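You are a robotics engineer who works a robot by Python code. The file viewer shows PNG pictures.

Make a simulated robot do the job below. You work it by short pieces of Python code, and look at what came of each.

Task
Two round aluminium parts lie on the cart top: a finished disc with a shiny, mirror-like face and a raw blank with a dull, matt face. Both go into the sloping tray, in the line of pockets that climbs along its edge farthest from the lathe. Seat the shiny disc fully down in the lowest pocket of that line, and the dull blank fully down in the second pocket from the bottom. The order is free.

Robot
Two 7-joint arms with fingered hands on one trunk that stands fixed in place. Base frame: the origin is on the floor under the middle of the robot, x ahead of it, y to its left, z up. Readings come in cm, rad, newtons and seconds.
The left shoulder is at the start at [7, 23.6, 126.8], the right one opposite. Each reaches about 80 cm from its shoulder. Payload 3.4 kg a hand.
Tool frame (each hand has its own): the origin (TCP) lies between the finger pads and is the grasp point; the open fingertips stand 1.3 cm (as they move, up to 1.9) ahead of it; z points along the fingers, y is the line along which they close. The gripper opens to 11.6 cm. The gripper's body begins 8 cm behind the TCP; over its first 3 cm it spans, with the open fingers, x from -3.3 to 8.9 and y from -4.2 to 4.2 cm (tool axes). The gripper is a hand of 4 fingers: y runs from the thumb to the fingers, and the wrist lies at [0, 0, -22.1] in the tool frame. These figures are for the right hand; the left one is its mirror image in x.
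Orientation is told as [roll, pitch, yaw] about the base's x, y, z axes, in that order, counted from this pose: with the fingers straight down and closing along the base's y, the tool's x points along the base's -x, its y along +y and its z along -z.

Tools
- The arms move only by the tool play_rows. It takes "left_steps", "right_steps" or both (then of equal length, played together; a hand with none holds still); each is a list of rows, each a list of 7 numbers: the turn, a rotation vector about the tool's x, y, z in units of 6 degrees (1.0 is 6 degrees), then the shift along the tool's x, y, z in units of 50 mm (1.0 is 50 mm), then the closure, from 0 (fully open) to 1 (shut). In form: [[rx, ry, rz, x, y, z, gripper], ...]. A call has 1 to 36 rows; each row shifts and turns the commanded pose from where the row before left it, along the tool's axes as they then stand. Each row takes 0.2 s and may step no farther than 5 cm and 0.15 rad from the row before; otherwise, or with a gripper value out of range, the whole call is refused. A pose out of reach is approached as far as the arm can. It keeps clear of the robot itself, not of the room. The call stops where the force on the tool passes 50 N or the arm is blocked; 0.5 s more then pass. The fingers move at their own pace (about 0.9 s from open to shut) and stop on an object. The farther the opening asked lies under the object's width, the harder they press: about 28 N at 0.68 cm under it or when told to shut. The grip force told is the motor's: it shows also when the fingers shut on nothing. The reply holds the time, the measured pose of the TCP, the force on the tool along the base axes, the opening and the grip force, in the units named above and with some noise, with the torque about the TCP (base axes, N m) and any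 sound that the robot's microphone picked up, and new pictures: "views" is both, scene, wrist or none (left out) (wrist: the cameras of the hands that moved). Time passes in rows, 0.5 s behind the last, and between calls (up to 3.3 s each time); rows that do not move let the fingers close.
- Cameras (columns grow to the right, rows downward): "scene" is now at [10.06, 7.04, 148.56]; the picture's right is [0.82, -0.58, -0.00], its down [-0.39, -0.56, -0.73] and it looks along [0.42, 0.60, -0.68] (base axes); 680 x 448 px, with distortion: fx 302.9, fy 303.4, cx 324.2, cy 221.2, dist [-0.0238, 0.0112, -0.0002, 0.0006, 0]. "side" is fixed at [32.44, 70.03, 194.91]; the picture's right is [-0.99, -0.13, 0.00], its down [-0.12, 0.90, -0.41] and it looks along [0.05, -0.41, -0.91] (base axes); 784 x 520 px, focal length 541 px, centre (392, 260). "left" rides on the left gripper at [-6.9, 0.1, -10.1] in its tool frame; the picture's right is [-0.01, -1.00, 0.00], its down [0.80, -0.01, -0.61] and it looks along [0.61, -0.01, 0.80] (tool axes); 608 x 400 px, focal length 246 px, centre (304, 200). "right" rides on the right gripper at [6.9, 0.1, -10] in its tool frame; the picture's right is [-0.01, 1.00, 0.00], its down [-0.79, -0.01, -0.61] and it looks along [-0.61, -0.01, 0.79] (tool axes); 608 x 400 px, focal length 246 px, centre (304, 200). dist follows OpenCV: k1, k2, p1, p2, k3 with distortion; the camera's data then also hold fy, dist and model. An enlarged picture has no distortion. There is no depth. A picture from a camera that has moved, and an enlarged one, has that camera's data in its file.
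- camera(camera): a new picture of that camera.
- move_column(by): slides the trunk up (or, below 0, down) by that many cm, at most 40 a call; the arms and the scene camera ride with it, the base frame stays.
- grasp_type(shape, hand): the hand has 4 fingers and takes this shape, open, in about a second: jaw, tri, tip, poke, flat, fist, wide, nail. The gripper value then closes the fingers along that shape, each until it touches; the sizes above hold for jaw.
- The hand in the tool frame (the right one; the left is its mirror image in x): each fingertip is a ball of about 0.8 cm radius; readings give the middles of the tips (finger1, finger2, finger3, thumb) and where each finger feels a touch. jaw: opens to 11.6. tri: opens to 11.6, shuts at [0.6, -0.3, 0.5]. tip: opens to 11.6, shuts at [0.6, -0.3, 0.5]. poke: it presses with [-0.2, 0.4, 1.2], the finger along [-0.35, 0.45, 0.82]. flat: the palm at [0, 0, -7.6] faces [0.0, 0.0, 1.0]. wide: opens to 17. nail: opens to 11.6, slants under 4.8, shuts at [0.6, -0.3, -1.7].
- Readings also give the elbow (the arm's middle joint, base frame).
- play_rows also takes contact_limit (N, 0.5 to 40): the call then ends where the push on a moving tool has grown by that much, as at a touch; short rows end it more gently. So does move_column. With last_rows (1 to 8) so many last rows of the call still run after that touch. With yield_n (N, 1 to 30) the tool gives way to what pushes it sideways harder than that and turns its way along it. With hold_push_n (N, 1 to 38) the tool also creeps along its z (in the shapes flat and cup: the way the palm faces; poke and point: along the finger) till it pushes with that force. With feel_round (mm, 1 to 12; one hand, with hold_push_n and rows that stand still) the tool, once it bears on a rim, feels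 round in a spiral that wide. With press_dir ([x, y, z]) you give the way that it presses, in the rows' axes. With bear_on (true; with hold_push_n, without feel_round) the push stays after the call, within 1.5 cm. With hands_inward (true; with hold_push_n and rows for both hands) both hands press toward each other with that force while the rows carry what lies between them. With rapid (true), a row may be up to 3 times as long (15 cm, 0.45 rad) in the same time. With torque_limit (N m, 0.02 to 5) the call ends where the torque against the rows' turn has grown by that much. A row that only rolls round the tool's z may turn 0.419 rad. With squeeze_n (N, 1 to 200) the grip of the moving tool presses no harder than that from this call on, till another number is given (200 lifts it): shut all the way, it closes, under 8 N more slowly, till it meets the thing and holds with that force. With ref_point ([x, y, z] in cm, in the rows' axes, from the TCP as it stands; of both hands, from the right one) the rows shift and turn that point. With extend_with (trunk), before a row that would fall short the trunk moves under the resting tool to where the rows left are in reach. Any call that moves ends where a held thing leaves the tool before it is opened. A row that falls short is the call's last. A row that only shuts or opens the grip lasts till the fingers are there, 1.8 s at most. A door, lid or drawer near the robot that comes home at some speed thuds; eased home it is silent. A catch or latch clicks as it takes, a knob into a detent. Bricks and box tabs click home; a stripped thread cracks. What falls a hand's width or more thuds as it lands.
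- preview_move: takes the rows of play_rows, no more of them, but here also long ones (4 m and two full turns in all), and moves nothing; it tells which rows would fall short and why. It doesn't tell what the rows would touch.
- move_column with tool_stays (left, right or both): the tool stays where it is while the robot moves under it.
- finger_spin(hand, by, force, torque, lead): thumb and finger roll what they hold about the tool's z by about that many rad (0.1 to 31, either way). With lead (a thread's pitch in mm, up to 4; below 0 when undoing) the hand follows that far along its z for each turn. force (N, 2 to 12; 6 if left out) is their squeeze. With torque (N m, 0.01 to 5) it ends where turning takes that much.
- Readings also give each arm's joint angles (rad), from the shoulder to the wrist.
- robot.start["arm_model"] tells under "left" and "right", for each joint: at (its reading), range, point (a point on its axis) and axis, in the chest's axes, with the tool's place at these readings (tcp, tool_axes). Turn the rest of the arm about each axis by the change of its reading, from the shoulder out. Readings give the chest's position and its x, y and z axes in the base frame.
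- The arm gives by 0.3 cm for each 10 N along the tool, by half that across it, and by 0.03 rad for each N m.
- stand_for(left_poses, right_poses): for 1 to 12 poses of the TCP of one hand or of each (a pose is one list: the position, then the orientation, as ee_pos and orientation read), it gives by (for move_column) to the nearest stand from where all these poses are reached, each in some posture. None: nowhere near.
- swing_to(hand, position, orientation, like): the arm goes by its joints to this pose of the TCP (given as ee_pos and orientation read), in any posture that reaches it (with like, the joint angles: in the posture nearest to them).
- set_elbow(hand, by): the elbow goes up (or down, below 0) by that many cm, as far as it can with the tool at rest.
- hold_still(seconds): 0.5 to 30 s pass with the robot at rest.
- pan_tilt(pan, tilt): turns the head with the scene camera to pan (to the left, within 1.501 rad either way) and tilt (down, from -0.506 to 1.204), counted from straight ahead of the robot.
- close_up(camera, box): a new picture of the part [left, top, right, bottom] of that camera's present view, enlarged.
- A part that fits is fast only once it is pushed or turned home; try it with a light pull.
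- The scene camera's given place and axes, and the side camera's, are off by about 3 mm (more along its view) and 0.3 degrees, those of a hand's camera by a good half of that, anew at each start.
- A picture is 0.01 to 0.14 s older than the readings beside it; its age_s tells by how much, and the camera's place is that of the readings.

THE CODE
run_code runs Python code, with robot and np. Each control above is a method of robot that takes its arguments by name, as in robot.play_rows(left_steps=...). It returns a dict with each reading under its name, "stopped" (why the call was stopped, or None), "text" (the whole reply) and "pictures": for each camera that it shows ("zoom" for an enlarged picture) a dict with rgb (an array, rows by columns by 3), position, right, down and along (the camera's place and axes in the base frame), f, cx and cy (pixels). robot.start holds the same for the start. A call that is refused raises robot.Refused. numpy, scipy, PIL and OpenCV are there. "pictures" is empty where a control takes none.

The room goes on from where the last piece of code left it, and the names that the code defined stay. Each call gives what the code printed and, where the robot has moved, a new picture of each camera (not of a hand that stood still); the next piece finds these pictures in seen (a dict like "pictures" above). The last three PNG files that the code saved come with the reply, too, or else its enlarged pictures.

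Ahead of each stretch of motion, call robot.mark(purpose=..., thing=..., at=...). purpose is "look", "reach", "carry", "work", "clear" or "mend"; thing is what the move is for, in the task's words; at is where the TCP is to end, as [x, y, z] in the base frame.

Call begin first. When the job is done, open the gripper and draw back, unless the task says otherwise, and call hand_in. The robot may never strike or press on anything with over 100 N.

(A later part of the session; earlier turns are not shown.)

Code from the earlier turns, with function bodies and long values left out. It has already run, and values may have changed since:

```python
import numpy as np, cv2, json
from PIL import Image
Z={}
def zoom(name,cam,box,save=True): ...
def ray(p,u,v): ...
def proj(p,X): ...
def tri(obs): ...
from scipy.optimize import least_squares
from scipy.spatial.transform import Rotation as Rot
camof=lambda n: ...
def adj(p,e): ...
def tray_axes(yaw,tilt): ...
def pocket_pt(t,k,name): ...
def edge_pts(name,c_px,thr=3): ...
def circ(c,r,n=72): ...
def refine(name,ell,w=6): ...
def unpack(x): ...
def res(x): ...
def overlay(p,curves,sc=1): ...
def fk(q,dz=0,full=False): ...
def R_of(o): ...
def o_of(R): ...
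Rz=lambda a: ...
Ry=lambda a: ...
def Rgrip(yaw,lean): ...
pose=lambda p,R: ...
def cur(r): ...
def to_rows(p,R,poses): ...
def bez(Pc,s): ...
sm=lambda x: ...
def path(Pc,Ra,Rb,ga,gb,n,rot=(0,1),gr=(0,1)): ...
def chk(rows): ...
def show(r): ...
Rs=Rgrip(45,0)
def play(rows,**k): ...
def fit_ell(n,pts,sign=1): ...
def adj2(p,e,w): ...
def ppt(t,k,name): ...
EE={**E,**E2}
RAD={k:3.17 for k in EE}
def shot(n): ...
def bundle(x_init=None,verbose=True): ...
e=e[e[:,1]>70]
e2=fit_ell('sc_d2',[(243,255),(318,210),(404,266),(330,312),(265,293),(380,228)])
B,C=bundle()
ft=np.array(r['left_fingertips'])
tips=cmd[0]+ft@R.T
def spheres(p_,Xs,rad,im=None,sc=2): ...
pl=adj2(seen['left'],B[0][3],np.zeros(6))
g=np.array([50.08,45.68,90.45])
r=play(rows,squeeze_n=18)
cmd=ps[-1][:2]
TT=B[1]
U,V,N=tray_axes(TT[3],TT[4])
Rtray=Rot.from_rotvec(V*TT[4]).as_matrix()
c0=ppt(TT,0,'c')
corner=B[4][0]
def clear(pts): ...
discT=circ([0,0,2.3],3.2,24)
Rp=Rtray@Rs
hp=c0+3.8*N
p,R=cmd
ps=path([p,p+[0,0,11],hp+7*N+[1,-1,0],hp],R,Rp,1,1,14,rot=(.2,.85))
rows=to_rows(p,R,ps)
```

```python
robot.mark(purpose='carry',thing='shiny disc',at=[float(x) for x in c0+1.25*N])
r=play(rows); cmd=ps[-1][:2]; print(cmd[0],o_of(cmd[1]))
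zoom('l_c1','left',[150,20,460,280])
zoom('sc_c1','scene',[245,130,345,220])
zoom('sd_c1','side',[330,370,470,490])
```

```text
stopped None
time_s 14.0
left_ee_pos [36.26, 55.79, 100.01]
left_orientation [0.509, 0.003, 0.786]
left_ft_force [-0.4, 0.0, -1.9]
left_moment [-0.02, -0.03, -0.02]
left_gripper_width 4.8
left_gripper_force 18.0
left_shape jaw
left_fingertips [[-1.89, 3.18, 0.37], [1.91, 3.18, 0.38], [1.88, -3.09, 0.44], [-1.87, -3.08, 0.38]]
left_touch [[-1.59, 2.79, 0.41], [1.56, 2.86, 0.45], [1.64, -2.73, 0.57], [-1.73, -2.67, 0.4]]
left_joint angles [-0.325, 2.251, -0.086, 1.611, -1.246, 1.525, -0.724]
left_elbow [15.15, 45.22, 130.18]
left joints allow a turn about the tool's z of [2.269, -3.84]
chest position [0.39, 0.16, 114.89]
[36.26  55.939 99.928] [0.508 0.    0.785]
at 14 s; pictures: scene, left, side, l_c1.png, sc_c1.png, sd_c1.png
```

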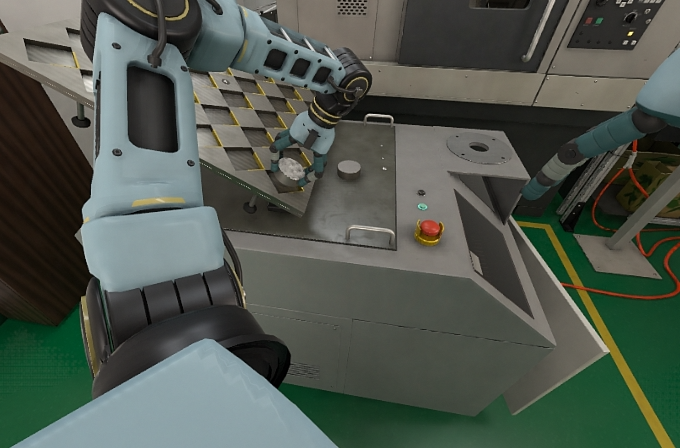

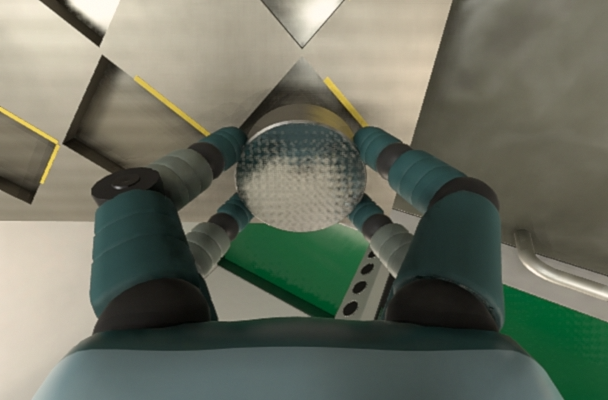

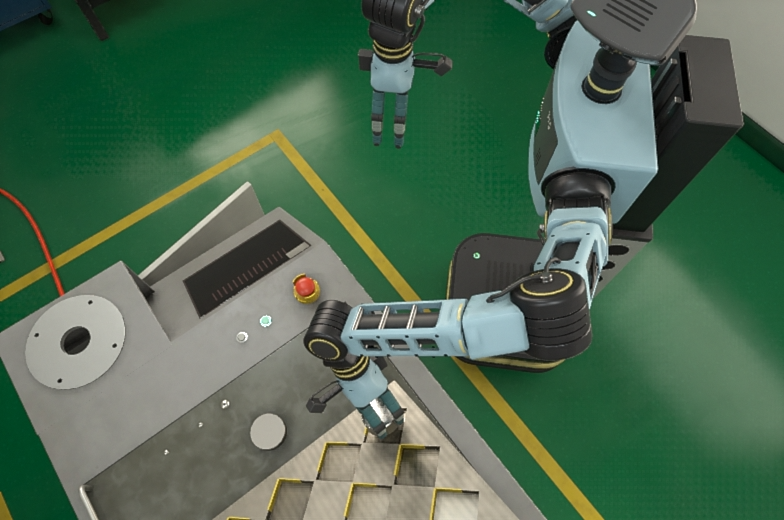

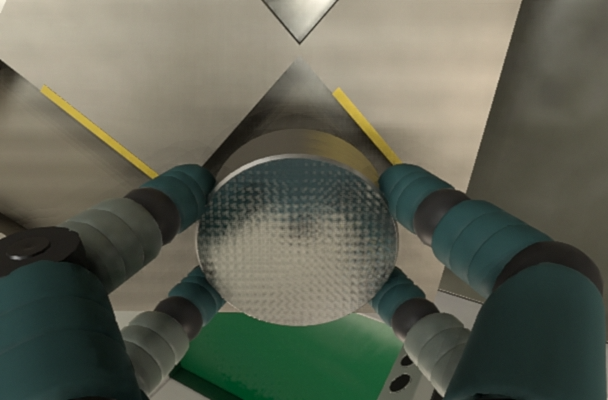

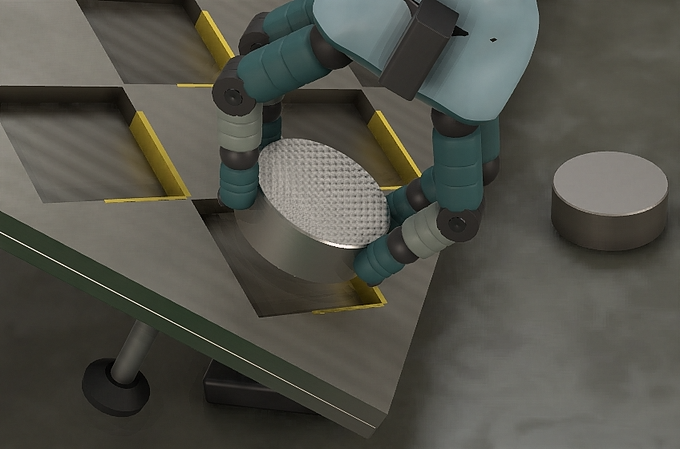

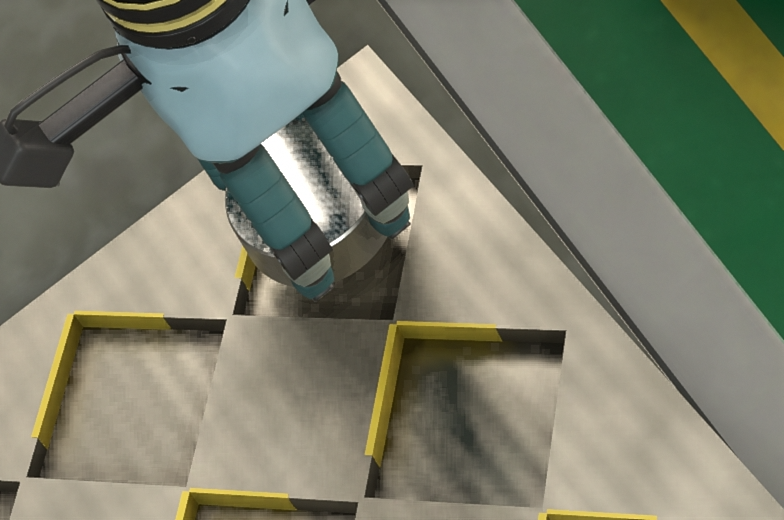

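```python
zoom('l_c2','left',[220,30,390,140])
zoom('l_c3','left',[0,20,200,220])
zoom('l_c4','left',[200,100,410,260])
zoom('sc_c2','scene',[260,150,320,200],save=False)
```

```text
at 14 s; pictures: l_c2.png, l_c3.png, l_c4.png
```

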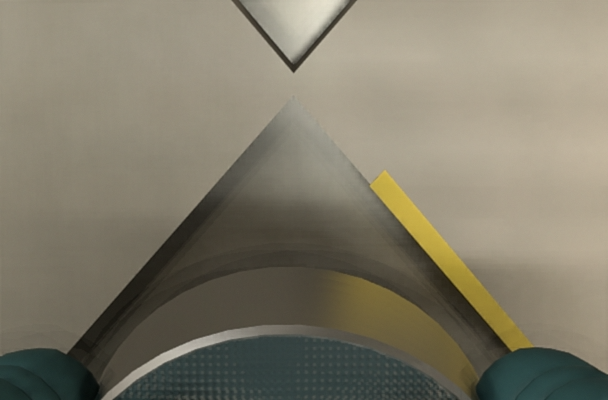

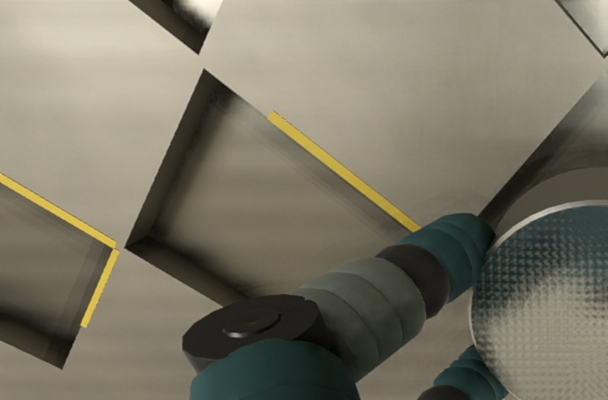

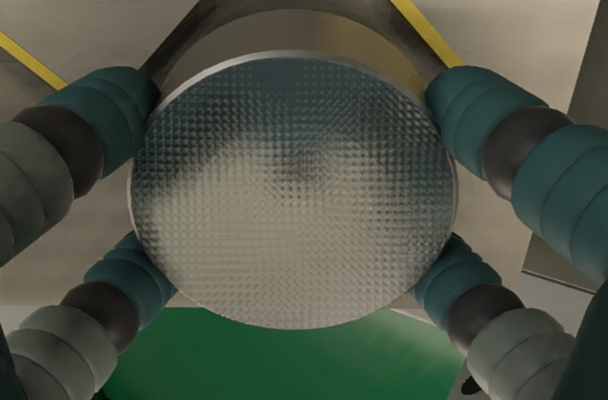

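```python
def pnp(obs,extra=[]):
    def res(e):
        r=[]
        for n,k,nm,u,v in obs: r+=list(proj(adj(Z[n],e),ppt(TT,k,nm))[0]-[u,v])
        for n,X,u,v in extra: r+=list(proj(adj(Z[n],e),X)[0]-[u,v])
        return np.r_[r,e[:3]/.5,e[3:]/.006]
    s=least_squares(res,np.zeros(6),loss='soft_l1'); print('pnp',s.x[:3],np.degrees(s.x[3:]),np.round(s.fun[:-6],1)); return s.x
oc=[('l_c2',0,'far',293,97),('l_c2',(0,1),'near',294,72),('l_c3',1,'far',204,68),('l_c3',1,'up',124,248),('l_c3',2,'low',114,248),('l_c3',2,'near',63,370),('l_c3',(1,1),'near',200,55)]
eP=pnp(oc,[('l_c4',corner,522,270)])
M=np.array([U,V,N])
def disc_fit(p_,top,bot,c_init,rad=3.2,H=2.4,free_n=False,n0=None):
    n0=N if n0 is None else n0
    a=np.cross(n0,[1,0,0.]);a/=np.linalg.norm(a);b=np.cross(n0,a)
    def res(x):
        n=n0+x[3]*a+x[4]*b; n/=np.linalg.norm(n); r=[]
        for pts,h,rr in((top,0.05,rad),(bot,H-.05,rad)):
            for u,v in pts:
                o,d=ray(p_,u,v); c=x[:3]-h*n; X=o+d*((c-o)@n)/(d@n); r.append((np.linalg.norm(X-c)-rr)/.02)
        return np.r_[r,x[3:]/(.2 if free_n else .003)]
    s=least_squares(res,np.r_[c_init,0,0],loss='soft_l1'); n=n0+s.x[3]*a+s.x[4]*b
    return s.x[:3],n/np.linalg.norm(n),np.round(s.fun*.02,2)
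top=[(127,188),(459,188),(293,50),(293,328),(200,75),(390,78),(200,306),(390,304)]; bot=[(293,9),(215,28),(370,27)]
for fr in(False,True):
  for rad in(3.18,3.22):
    c,n,f=disc_fit(adj(Z['l_c4'],eP),top,bot,cmd[0],rad=rad,free_n=fr); print(rad,M@(c-c0),M@n,f)
pc=adj(Z['l_c4'],eP)
def ring(c,n,r,k=60):
    a=np.cross(n,[1,0,0.]);a/=np.linalg.norm(a);b=np.cross(n,a);t=np.linspace(0,2*np.pi,k,endpoint=False); return c+r*(np.outer(np.cos(t),a)+np.outer(np.sin(t),b))
def sq(k): 
    cs=[ppt(TT,k,x) for x in('low','far','up','near','low')]; return np.vstack([np.linspace(a,b,20) for a,b in zip(cs[:-1],cs[1:])])
c,n,f=disc_fit(pc,top,bot,cmd[0],rad=3.2)
cv=[(ring(c-.05*n,n,3.2),(255,0,0)),(ring(c-2.35*n,n,3.2),(0,255,0)),(sq(0),(0,255,255)),(sq(1),(0,255,255))]
Image.fromarray(overlay(pc,cv,2)).save('o1.png')
Image.fromarray(overlay(adj2(Z['sc_c2'],B[0][0],np.zeros(6)),cv,2)).save('o2.png')
Image.fromarray(overlay(adj2(Z['sd_c1'],B[0][1],np.zeros(6)),cv,2)).save('o3.png')
```

```text
pnp [ 0.021 -0.051  0.252] [-0.707 -0.098  0.25 ] [  0.7  -1.5  -0.3  -0.2   0.6   0.6   0.4   0.2   1.2   0.2  -0.6  -0.2
  -1.2   0.2 -14.9  34.8]
3.18 [ 0.058 -0.086  4.319] [0. 0. 1.] [-0.   -0.01  0.02 -0.04 -0.   -0.01  0.02  0.01 -0.02  0.    0.01  0.
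  0.  ]
3.22 [ 0.059 -0.166  4.199] [ 0. -0.  1.] [-0.01 -0.01  0.02 -0.04 -0.01 -0.01  0.02  0.01 -0.02  0.01  0.02 -0.
  0.  ]
3.18 [ 0.059 -0.086  4.318] [0.001 0.    1.   ] [-0.   -0.    0.02 -0.04 -0.01 -0.01  0.02  0.01 -0.02  0.01  0.01  0.
  0.  ]
3.22 [ 0.059 -0.166  4.202] [ 0.001 -0.002  1.   ] [-0.01 -0.01  0.02 -0.04 -0.01 -0.01  0.02  0.01 -0.02  0.01  0.01 -0.
  0.  ]
at 14 s; pictures: o1.png, o2.png, o3.png
```

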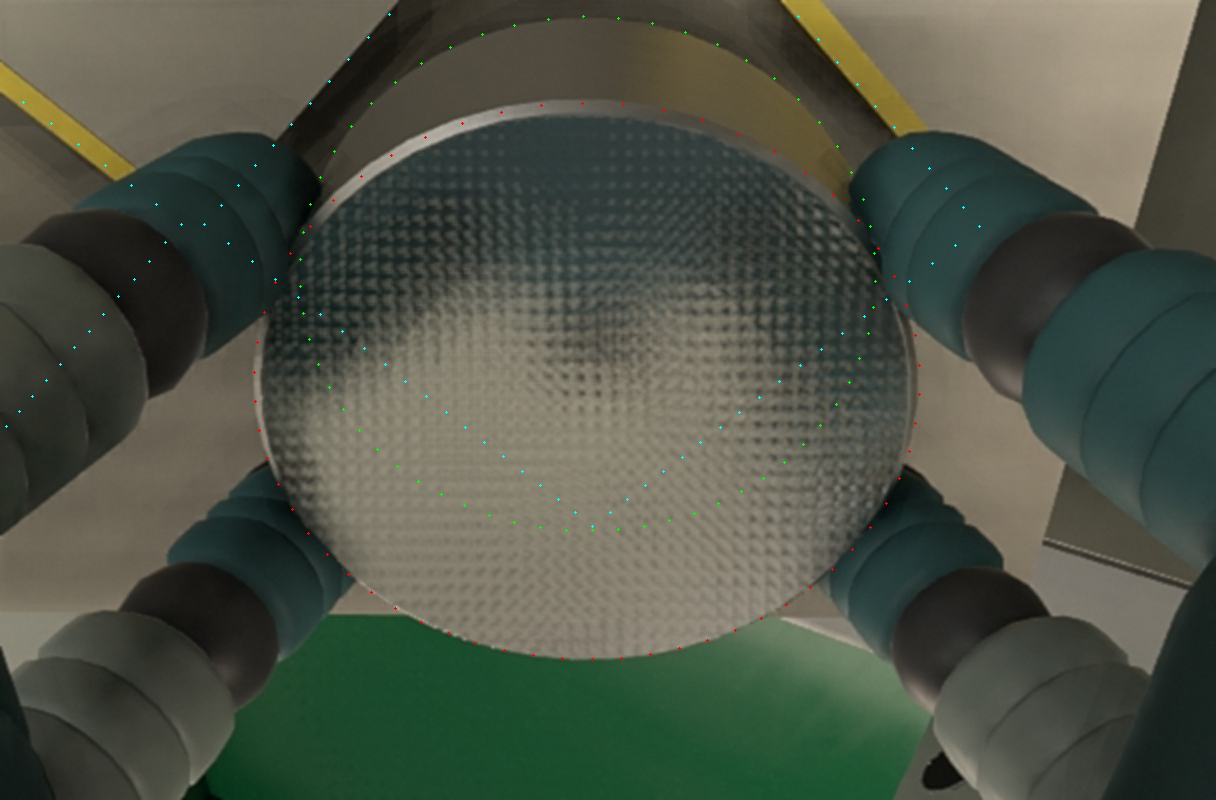

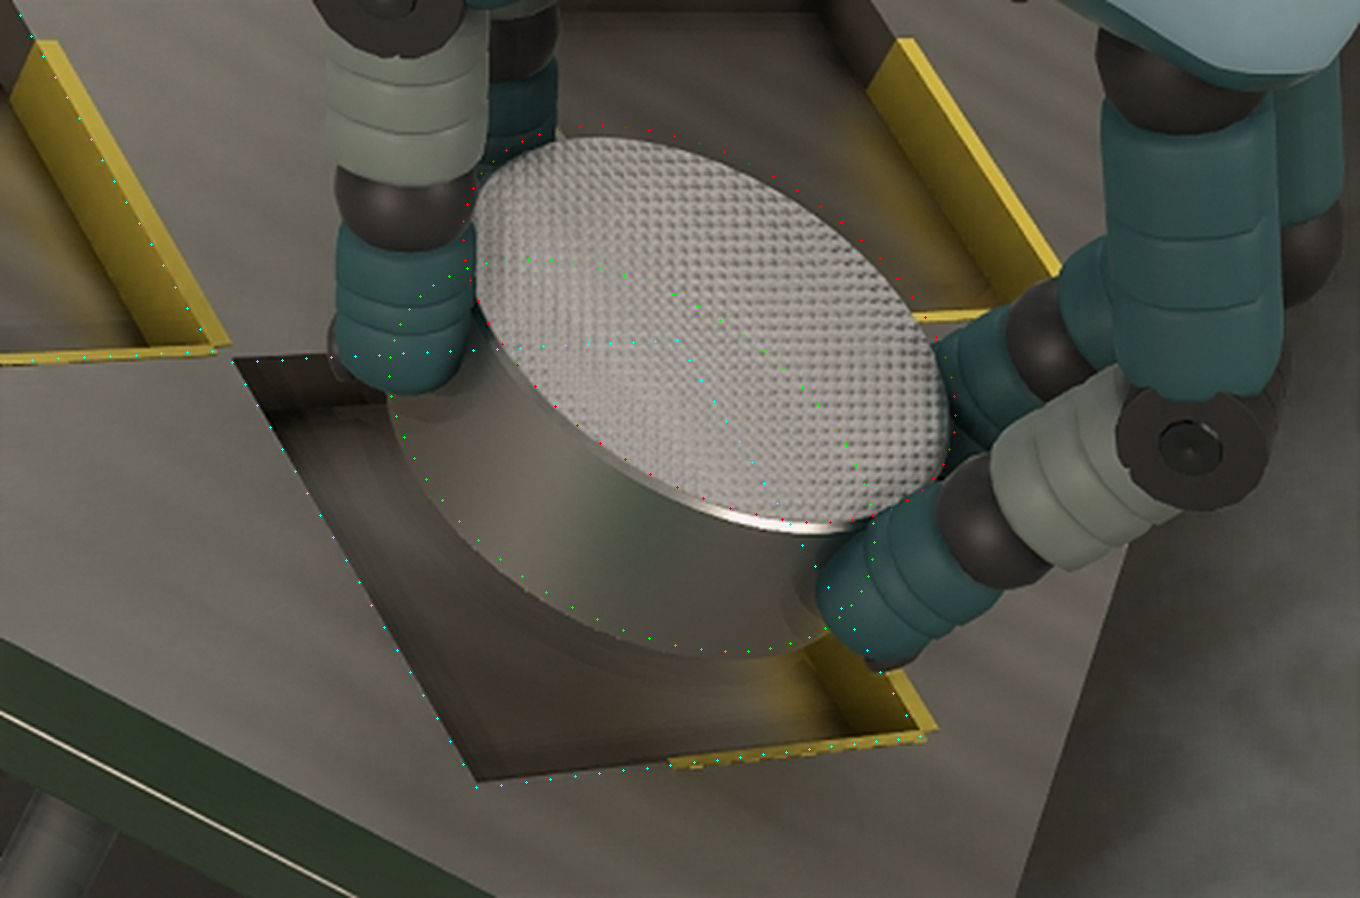

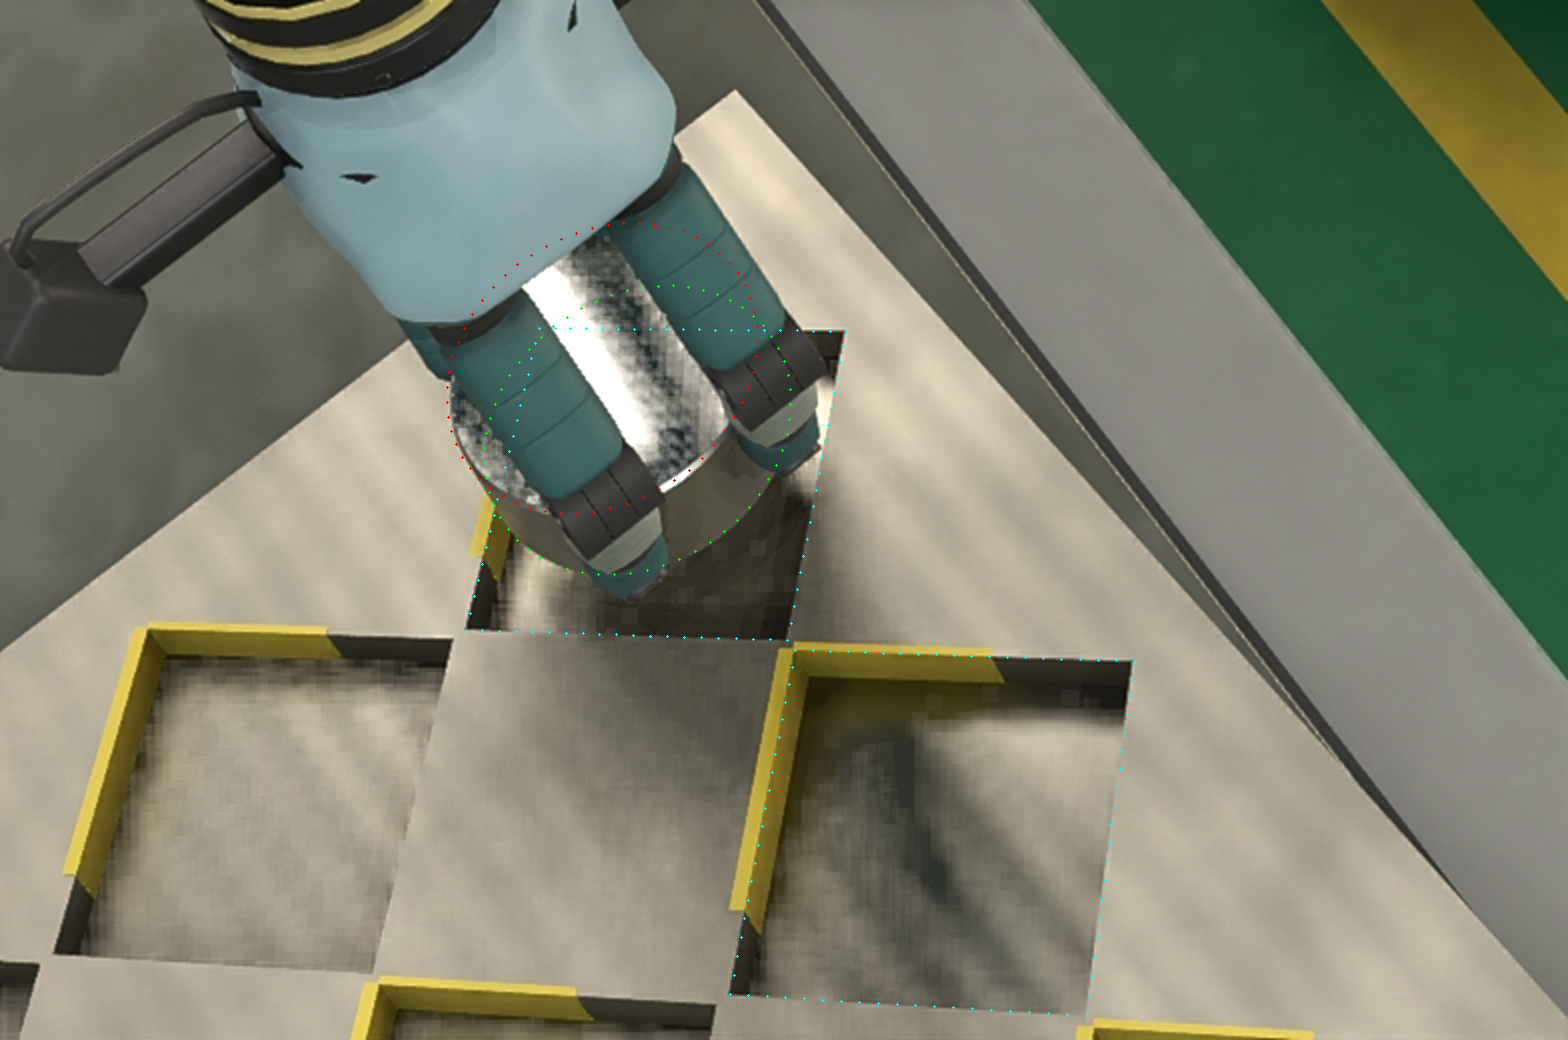

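```python
eP=pnp(oc)
h=lambda u,v:((u+.5)/2-.5,(v+.5)/2-.5)
osc=[('sc_c2',0,'up',*h(232,358)),('sc_c2',0,'near',*h(478,781)),('sc_c2',0,'low',*h(922,731)),('sc_c2',1,'low',*h(215,346))]
eS=pnp(osc)
def silh_fit(views,c_init,n0,rad0=3.2,H=2.4,sn=.003):
    a=np.cross(n0,[1,0,0.]);a/=np.linalg.norm(a);b=np.cross(n0,a)
    def res(x):
        n=n0+x[3]*a+x[4]*b; n/=np.linalg.norm(n); r=[]
        for p_,top,bot,sg in views:
            for pts,hh in((top,0.05),(bot,H-.05)):
                for u,v in pts:
                    o,d=ray(p_,u,v); c=x[:3]-hh*n; X=o+d*((c-o)@n)/(d@n); r.append((np.linalg.norm(X-c)-x[5])/sg)
        return np.r_[r,x[3:5]/sn,(x[5]-rad0)/.03]
    s=least_squares(res,np.r_[c_init,0,0,rad0],loss='soft_l1'); n=n0+s.x[3]*a+s.x[4]*b
    return s.x[:3],n/np.linalg.norm(n),s.x[5],np.round(s.fun,1)
tS=[h(*x) for x in[(600,137),(700,157),(800,212),(900,305),(951,430),(820,533),(700,510),(560,420)]]; bS=[h(*x) for x in[(720,659),(600,634),(500,573),(410,465)]]
c,n,rad,f=silh_fit([(adj(Z['l_c4'],eP),top,bot,.02),(adj(Z['sc_c2'],eS),tS,bS,.05)],cmd[0],N); print(M@(c-c0),rad,f)
c,n,rad,f=silh_fit([(adj(Z['l_c4'],eP),top,bot,.02)],cmd[0],N); print(M@(c-c0),rad)
c,n,rad,f=silh_fit([(adj(Z['sc_c2'],eS),tS,bS,.05)],cmd[0],N); print(M@(c-c0),rad)
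```

```text
pnp [-0.019 -0.205  0.114] [ 0.028 -0.046 -0.007] [ 0.6 -0.7 -0.4  0.5  0.3  0.4  0.1  0.1  1.1  0.  -0.7 -0.4 -1.4  0. ]
pnp [-0.064 -0.285 -0.33 ] [-0.064  0.074 -0.139] [ 1.2 -0.4 -0.2  0.4 -0.1 -0.1 -0.6  0.1]
[ 0.023 -0.189  4.054] 3.2027398863830863 [ 0.4  0.4  0.1 -1.9 -1.1 -0.5  1.9  0.6 -0.2  1.4  1.4 -0.1 -0.4 -2.3
 -1.8  0.1  0.1 -0.  -1.7 -0.8  0.3 -0.2 -0.7 -0.  -0.5  0.1]
[ 0.025 -0.157  4.113] 3.1932673082364382
[0.003 0.082 3.835] 3.1942038030015936
at 14 s; pictures: none, as the robot has not moved
```

```python
p,R=cmd; off=0.16*V-0.02*U
ps=[(p+off-N*d,Rp,1.) for d in[.5,1.0,1.45,1.85,2.2,2.45,2.65,2.8,2.95]]
rows=to_rows(p,R,ps); chk(rows)
r=play(rows,contact_limit=5); print(M@(np.array(r['left_ee_pos'])-c0), M@np.array(r['left_ft_force']))
print(r['text'][:400])
zoom('l_s1','left',[200,60,410,260])
zoom('sc_s1','scene',[260,150,320,200])
```

```text
rows 9 max step cm 0.5253570214625517 max turn rad 8.517249917447579e-17
stopped stopped in row 9 (left hand): the force on the tool changed by as much as was asked; the commanded pose now lies on the row's line, as far along as the tool got
time_s 16.2
left_ee_pos [35.54, 56.81, 97.85]
left_orientation [0.508, 0.003, 0.786]
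left_ft_force [1.1, -1.3, -0.1]
left_moment [-0.1, -0.02, -0.05]
left_gripper_width 4.8
left_gripper_force 17.7
left_shape jaw
left_fingertips [[-1.89, 3.18, 0.37], [1.91, 3.18, 0.38], [1.93, -3.15, 0.44], [-1.87, -3.08, 0.38]]
left_touch [[-1.63, 2.81, 0.54], [1.58, 2.82, 0.41], [1.52, -2.76, 0.61], [-1.67, -2.71, 0.41]]
left_joint angles [-0.333, 2.217, -0.12, 1.616, -1.279, 1.48, -0.724]
left_elbow [15.0, 45.67, 128.99]
left joints allow a turn about the tool's z of [2.269, -3.84]
chest position [0.18, 0.21, 114.83]
[-0.03   0.108  1.438] [-1.531 -0.143  0.739]
time_s: 16.2
left_ee_pos: [35.54, 56.81, 97.85]
left_orientation: [0.508, 0.003, 0.786]
left_ft_force: [1.1, -1.3, -0.1]
left_moment: [-0.1, -0.02, -0.05]
left_gripper_width: 4.8
left_gripper_force: 17.7
left_shape: jaw
left_fingertips: [[-1.89, 3.18, 0.37], [1.91, 3.18, 0.38], [1.93, -3.15, 0.44], [-1.87, -3.08, 0.38]]
left_touch: [[-1.63, 2.81, 0.54], [1.58, 2.82, 0.41], [1.52, -2.76, 0.61], [-1
at 16 s; pictures: scene, left, side, l_s1.png, sc_s1.png
```

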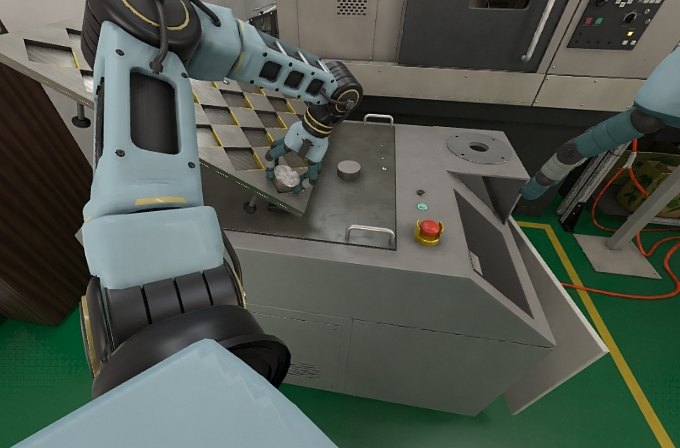

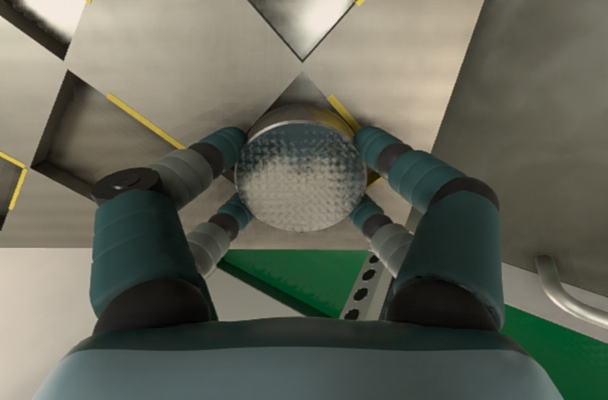

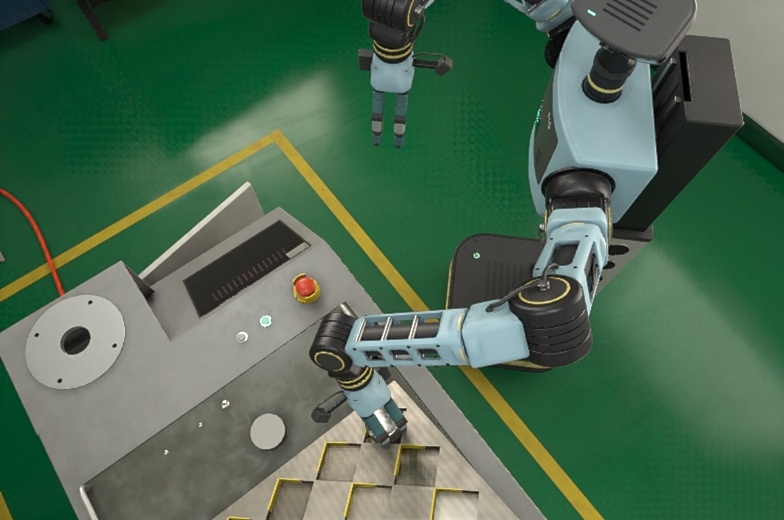

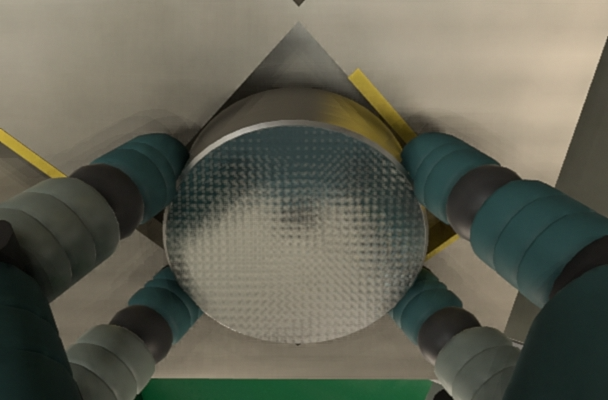

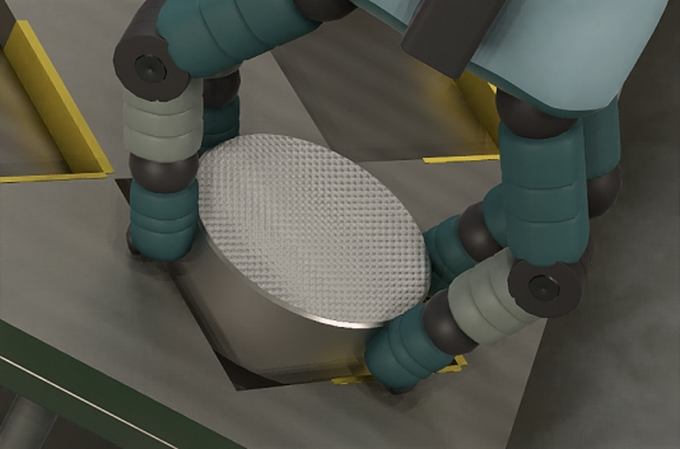

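```python
p=c0+M.T@np.array([-0.02,0.15,1.38]); R=Rp
pb=p+N*4.0
robot.mark(purpose='clear',thing='shiny disc',at=[float(x) for x in pb])
ps=[(p+N*.08,Rp,.46),(p+N*.08,Rp,.40),(p+N*.7,Rp,.36),(p+N*2.1,Rp,.32),(pb,Rp,.3)]
rows=to_rows(p,R,ps); chk(rows)
r=play(rows); cmd=ps[-1][:2]
zoom('l_s2','left',[200,20,410,220])
zoom('sc_s2','scene',[260,150,320,200])
zoom('sd_s2','side',[230,360,350,460],save=False)
```

```text
rows 5 max step cm 1.9000000000000015 max turn rad 0.0
stopped None
time_s 18.6
left_ee_pos [36.94, 55.41, 101.36]
left_orientation [0.509, 0.001, 0.786]
left_ft_force [0.0, 0.1, -0.6]
left_moment [-0.01, 0.02, -0.02]
left_gripper_width 7.94
left_gripper_force 0.1
left_shape jaw
left_fingertips [[-1.89, 4.8, 0.49], [1.89, 4.79, 0.55], [1.89, -4.76, 0.49], [-1.9, -4.92, 0.4]]
left_joint angles [-0.337, 2.272, -0.051, 1.581, -1.225, 1.555, -0.738]
left_elbow [15.72, 44.71, 130.55]
left joints allow a turn about the tool's z of [2.269, -3.84]
chest position [0.18, 0.24, 114.84]
at 19 s; pictures: scene, left, side, l_s2.png, sc_s2.png
```

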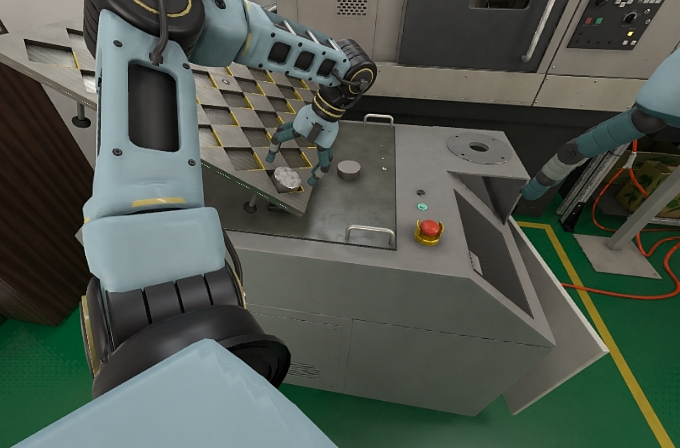

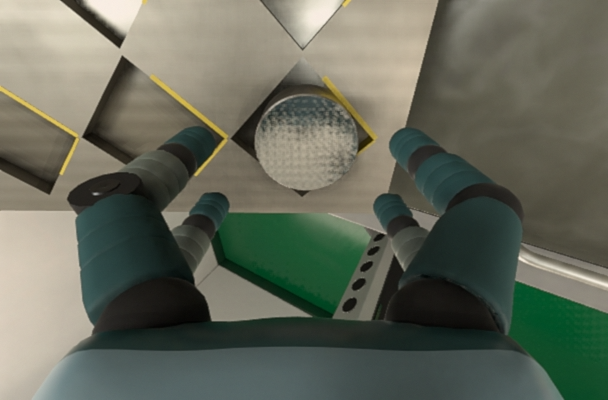

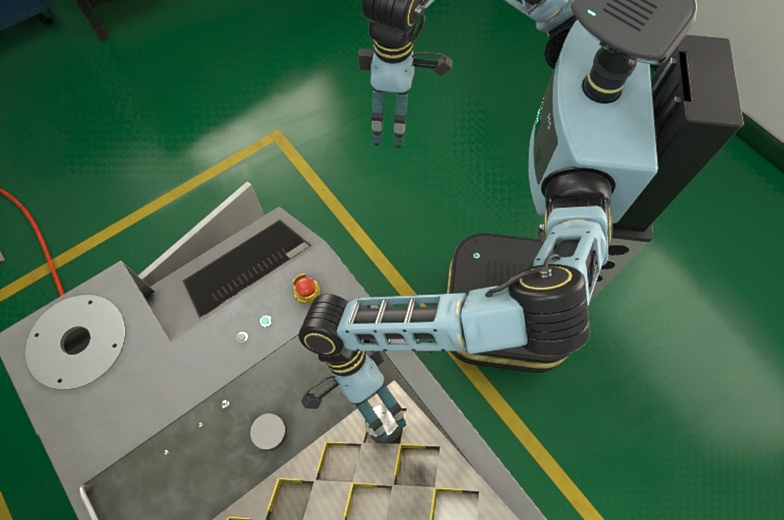

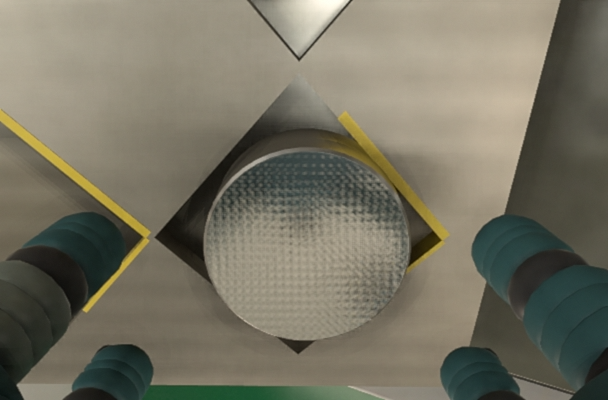

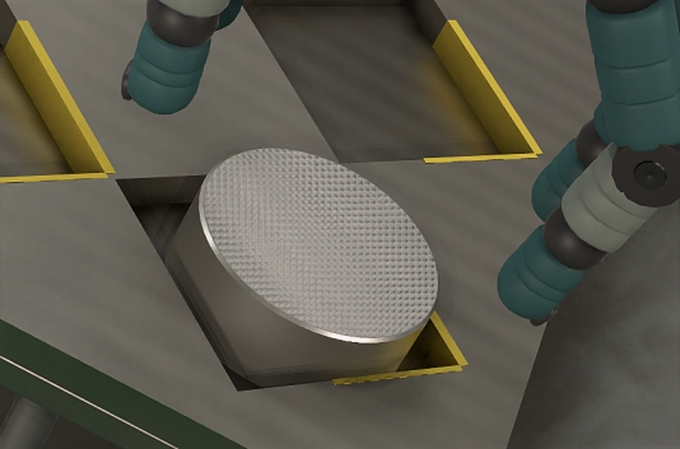

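```python
eP2=pnp([('l_s2',0,'far',299,74),('l_s2',0,'up',155,237),('l_s2',0,'near',299,354),('l_s2',0,'low',443,238),('l_s2',(0,1),'near',299,61),('l_s2',1,'low',146,237)])
eS2=pnp([('sc_s2',0,'up',116,179),('sc_s2',0,'near',239,390),('sc_s2',0,'low',461,365),('sc_s2',1,'low',107,173),('sc_s2',0,'far',337,166)])
tl=[(204,245),(307,146),(410,245),(308,340),(235,174),(380,174),(234,312),(381,311)]
ts=[(262,148),(199,205),(438,284),(370,344),(300,327),(240,283),(350,175),(410,228)]
c,n,rad,f=silh_fit([(adj(Z['l_s2'],eP2),tl,[],.03),(adj(Z['sc_s2'],eS2),ts,[],.05)],c0+1.3*N,N,sn=.2); print(M@(c-c0),M@n,rad,f)
cv=[(ring(c-.05*n,n,3.2),(255,0,0)),(ring(c-2.35*n,n,3.2),(0,255,0)),(sq(0),(0,255,255)),(sq(0)-1.08*N,(255,0,255))]
Image.fromarray(overlay(adj(Z['l_s2'],eP2),cv,2)).save('o1.png')
Image.fromarray(overlay(adj(Z['sc_s2'],eS2),cv,2)).save('o2.png')
e=fit_ell('sd_s2',[(186,380),(283,278),(367,362),(270,465),(215,305),(340,432)])
```

```text
pnp [ 0.017 -0.133 -0.047] [-0.076  0.007 -0.103] [ 0.  -1.1 -0.   0.3 -0.3 -0.4 -0.4  1.   0.  -0.1  0.7  0.3]
pnp [-0.193 -0.131 -0.251] [-0.141  0.147 -0.333] [ 0.4 -0.5 -0.   0.6 -0.6 -0.7 -0.8 -0.   1.4  0.7]
[-0.278 -0.017  1.285] [-0.022  0.026  0.999] 3.214465575566423 [ 0.1 -0.1 -0.  -0.2  0.4 -0.3 -0.5  1.2  1.2  0.1  0.5 -0.3  0.6 -0.3
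 -0.  -1.3  0.  -0.2  0.5]
sd_s2 72 [274.9 370.8 172.  190.2  36.1]
at 19 s; pictures: o1.png, o2.png
```

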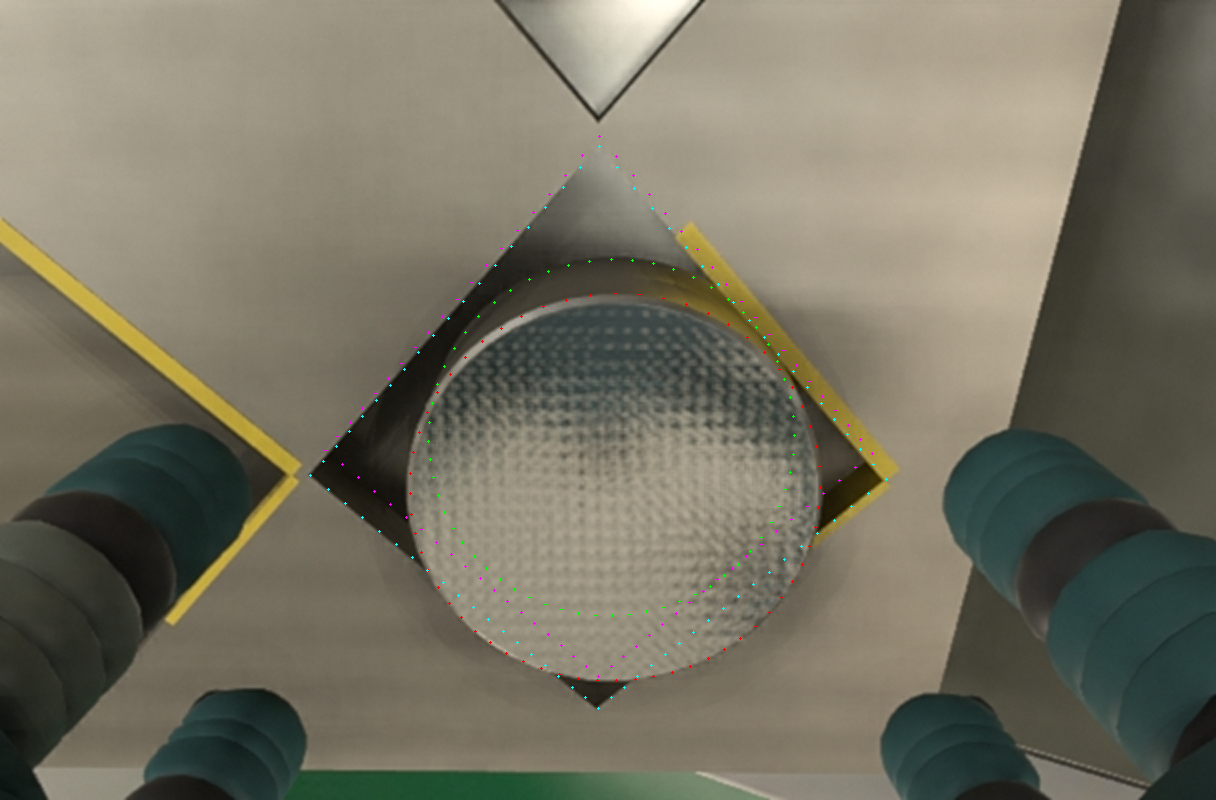

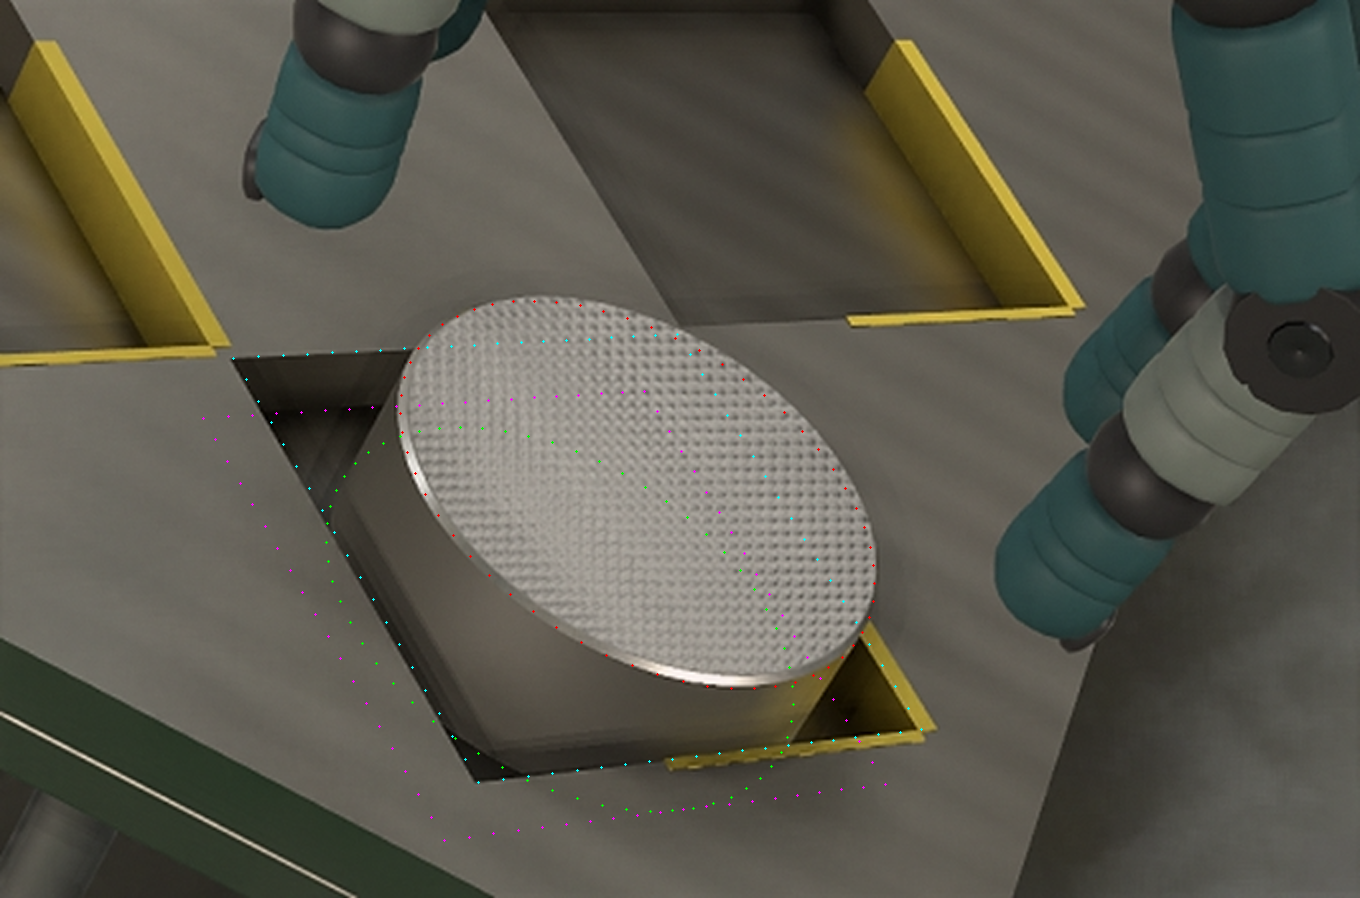

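```python
dull=np.array([56.53,60.44,90.6]); Rd=Rgrip(45,18)
hv=dull-9*Rd[:,2]
p,R=cmd
ps=path([p,p+N*4,hv-Rd[:,2]*4+[-2,0,0],hv],R,Rd,.3,0.0,10,rot=(0,.95),gr=(.3,1))
tipsT=np.array([[sx*1.9,sy*6.6,.5] for sx in(-1,1) for sy in(-1,1)])
print([round(float(clear(q+tipsT@Q.T))-.8,1) for q,Q,g in ps])
rows=to_rows(p,R,ps); chk(rows); pv=robot.preview_move(left_steps=rows)['text']; print(pv)
if pv.startswith('every row'):
    robot.mark(purpose='reach',thing='dull blank',at=[float(x) for x in dull])
    r=play(rows); cmd=ps[-1][:2]
    r=robot.grasp_type(shape='tip',hand='left'); show(r)
    zoom('sc_t','scene',[300,100,400,200]); zoom('sd_t','side',[220,340,360,470])
```

```text
[4.7, 5.5, 6.0, 6.3, 6.2, 6.0, 5.5, 4.8, 4.1, 3.6]
rows 10 max step cm 2.6601374783665293 max turn rad 0.08120810337647953
every row is in reach
left fingertips at the last pose, as now bent (base frame): [[52.5, 63.2, 99.3], [49.9, 60.6, 98.2], [56.7, 53.8, 98.2], [59.3, 56.3, 99.4]]
stopped None
time_s 21.3
left_ee_pos [54.41, 58.47, 99.23]
left_orientation [-0.002, -0.313, 0.786]
left_ft_force [-0.4, -0.4, 0.5]
left_moment [0.01, -0.01, 0.0]
left_gripper_width 11.45
left_gripper_force 0.0
left_shape jaw
left_fingertips [[-1.93, 6.62, 0.55], [1.91, 6.56, 0.52], [1.96, -6.58, 0.48], [-1.87, -6.59, 0.45]]
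left_joint angles [-0.738, 2.211, 0.298, 1.108, -1.094, 1.087, -0.925]
left_elbow [20.51, 45.0, 125.48]
left joints allow a turn about the tool's z of [2.094, -4.189]
chest position [0.31, 0.19, 114.89]
stopped None
time_s 22.2
left_ee_pos [54.44, 58.44, 99.22]
left_orientation [-0.002, -0.315, 0.786]
left_ft_force [-0.1, 0.7, 0.1]
left_moment [-0.03, 0.02, -0.04]
left_gripper_width 11.45
left_gripper_force 0.0
left_shape tip
left_fingertips [[-1.93, 6.62, 0.55], [1.91, 6.56, 0.52], [1.96, -6.58, 0.48], [-1.87, -6.59, 0.45]]
left_joint angles [-0.74, 2.211, 0.298, 1.108, -1.094, 1.086, -0.923]
left_elbow [20.51, 45.0, 125.48]
chest position [0.32, 0.19, 114.89]
at 22 s; pictures: scene, left, side, sc_t.png, sd_t.png
```

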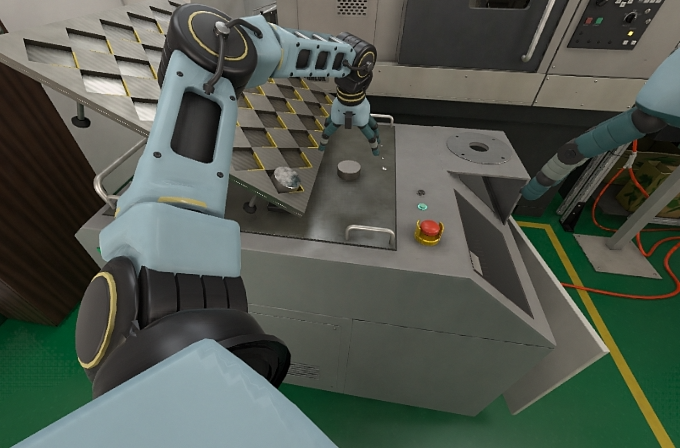

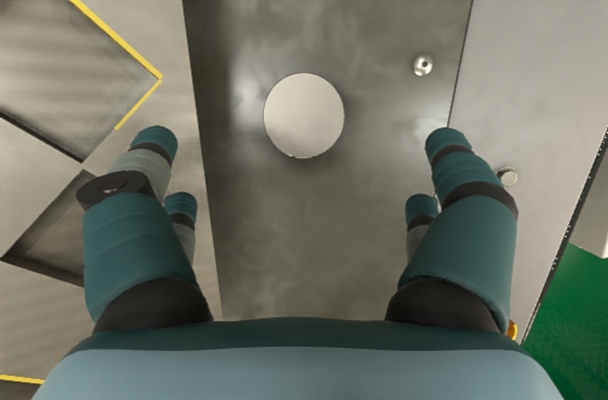

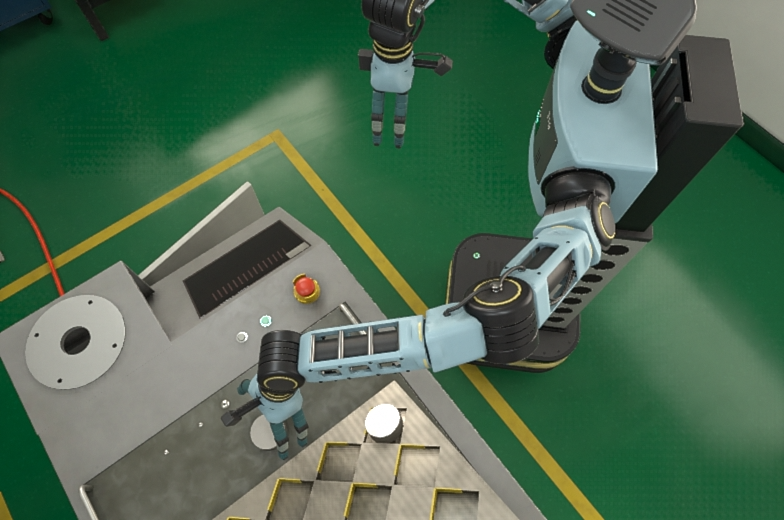

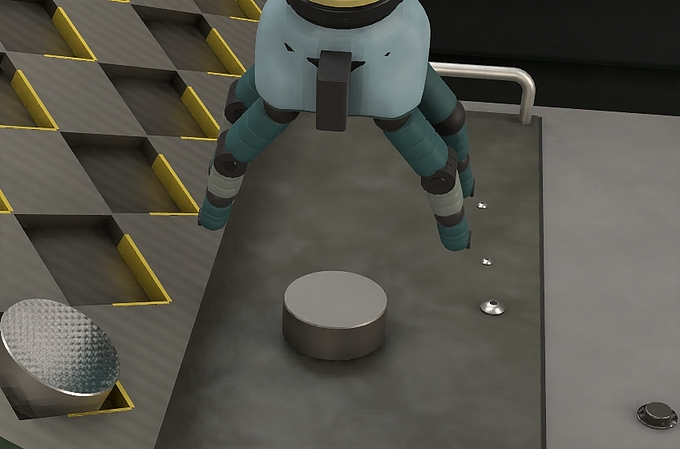

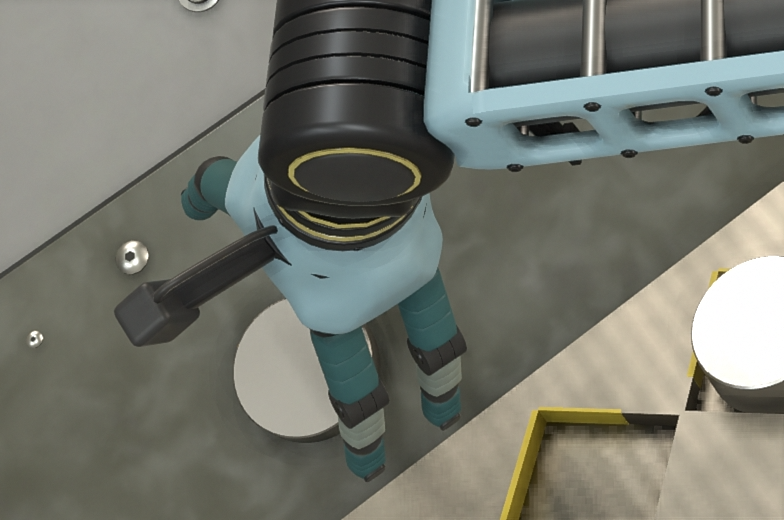

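```python
zoom('l_d3','left',[240,55,370,175],save=False); zoom('l_p6','left',[0,0,180,300],save=False); cmd_d3=cmd
p,R=cmd
ps=[(p+Rd[:,2]*d,Rd,g) for d,g in[(.5,.14),(1.1,.28),(1.5,.28)]]
rows=to_rows(p,R,ps); r=play(rows); cmd=ps[-1][:2]
zoom('sc_t2','scene',[300,100,400,200]); zoom('sd_t2','side',[220,340,360,470])
```

```text
stopped None
time_s 23.4
left_ee_pos [54.87, 58.74, 97.81]
left_orientation [-0.002, -0.313, 0.786]
left_ft_force [0.3, 0.1, -0.5]
left_moment [-0.03, 0.03, 0.0]
left_gripper_width 8.09
left_gripper_force 0.0
left_shape tip
left_fingertips [[-1.9, 4.75, 0.46], [1.93, 4.76, 0.48], [1.82, -4.82, 0.45], [-1.88, -4.7, 0.47]]
left_joint angles [-0.792, 2.215, 0.311, 1.082, -1.08, 1.058, -0.934]
left_elbow [21.27, 45.16, 124.89]
left joints allow a turn about the tool's z of [2.094, -4.189]
chest position [0.31, 0.19, 114.89]
at 23 s; pictures: scene, left, side, sc_t2.png, sd_t2.png
```

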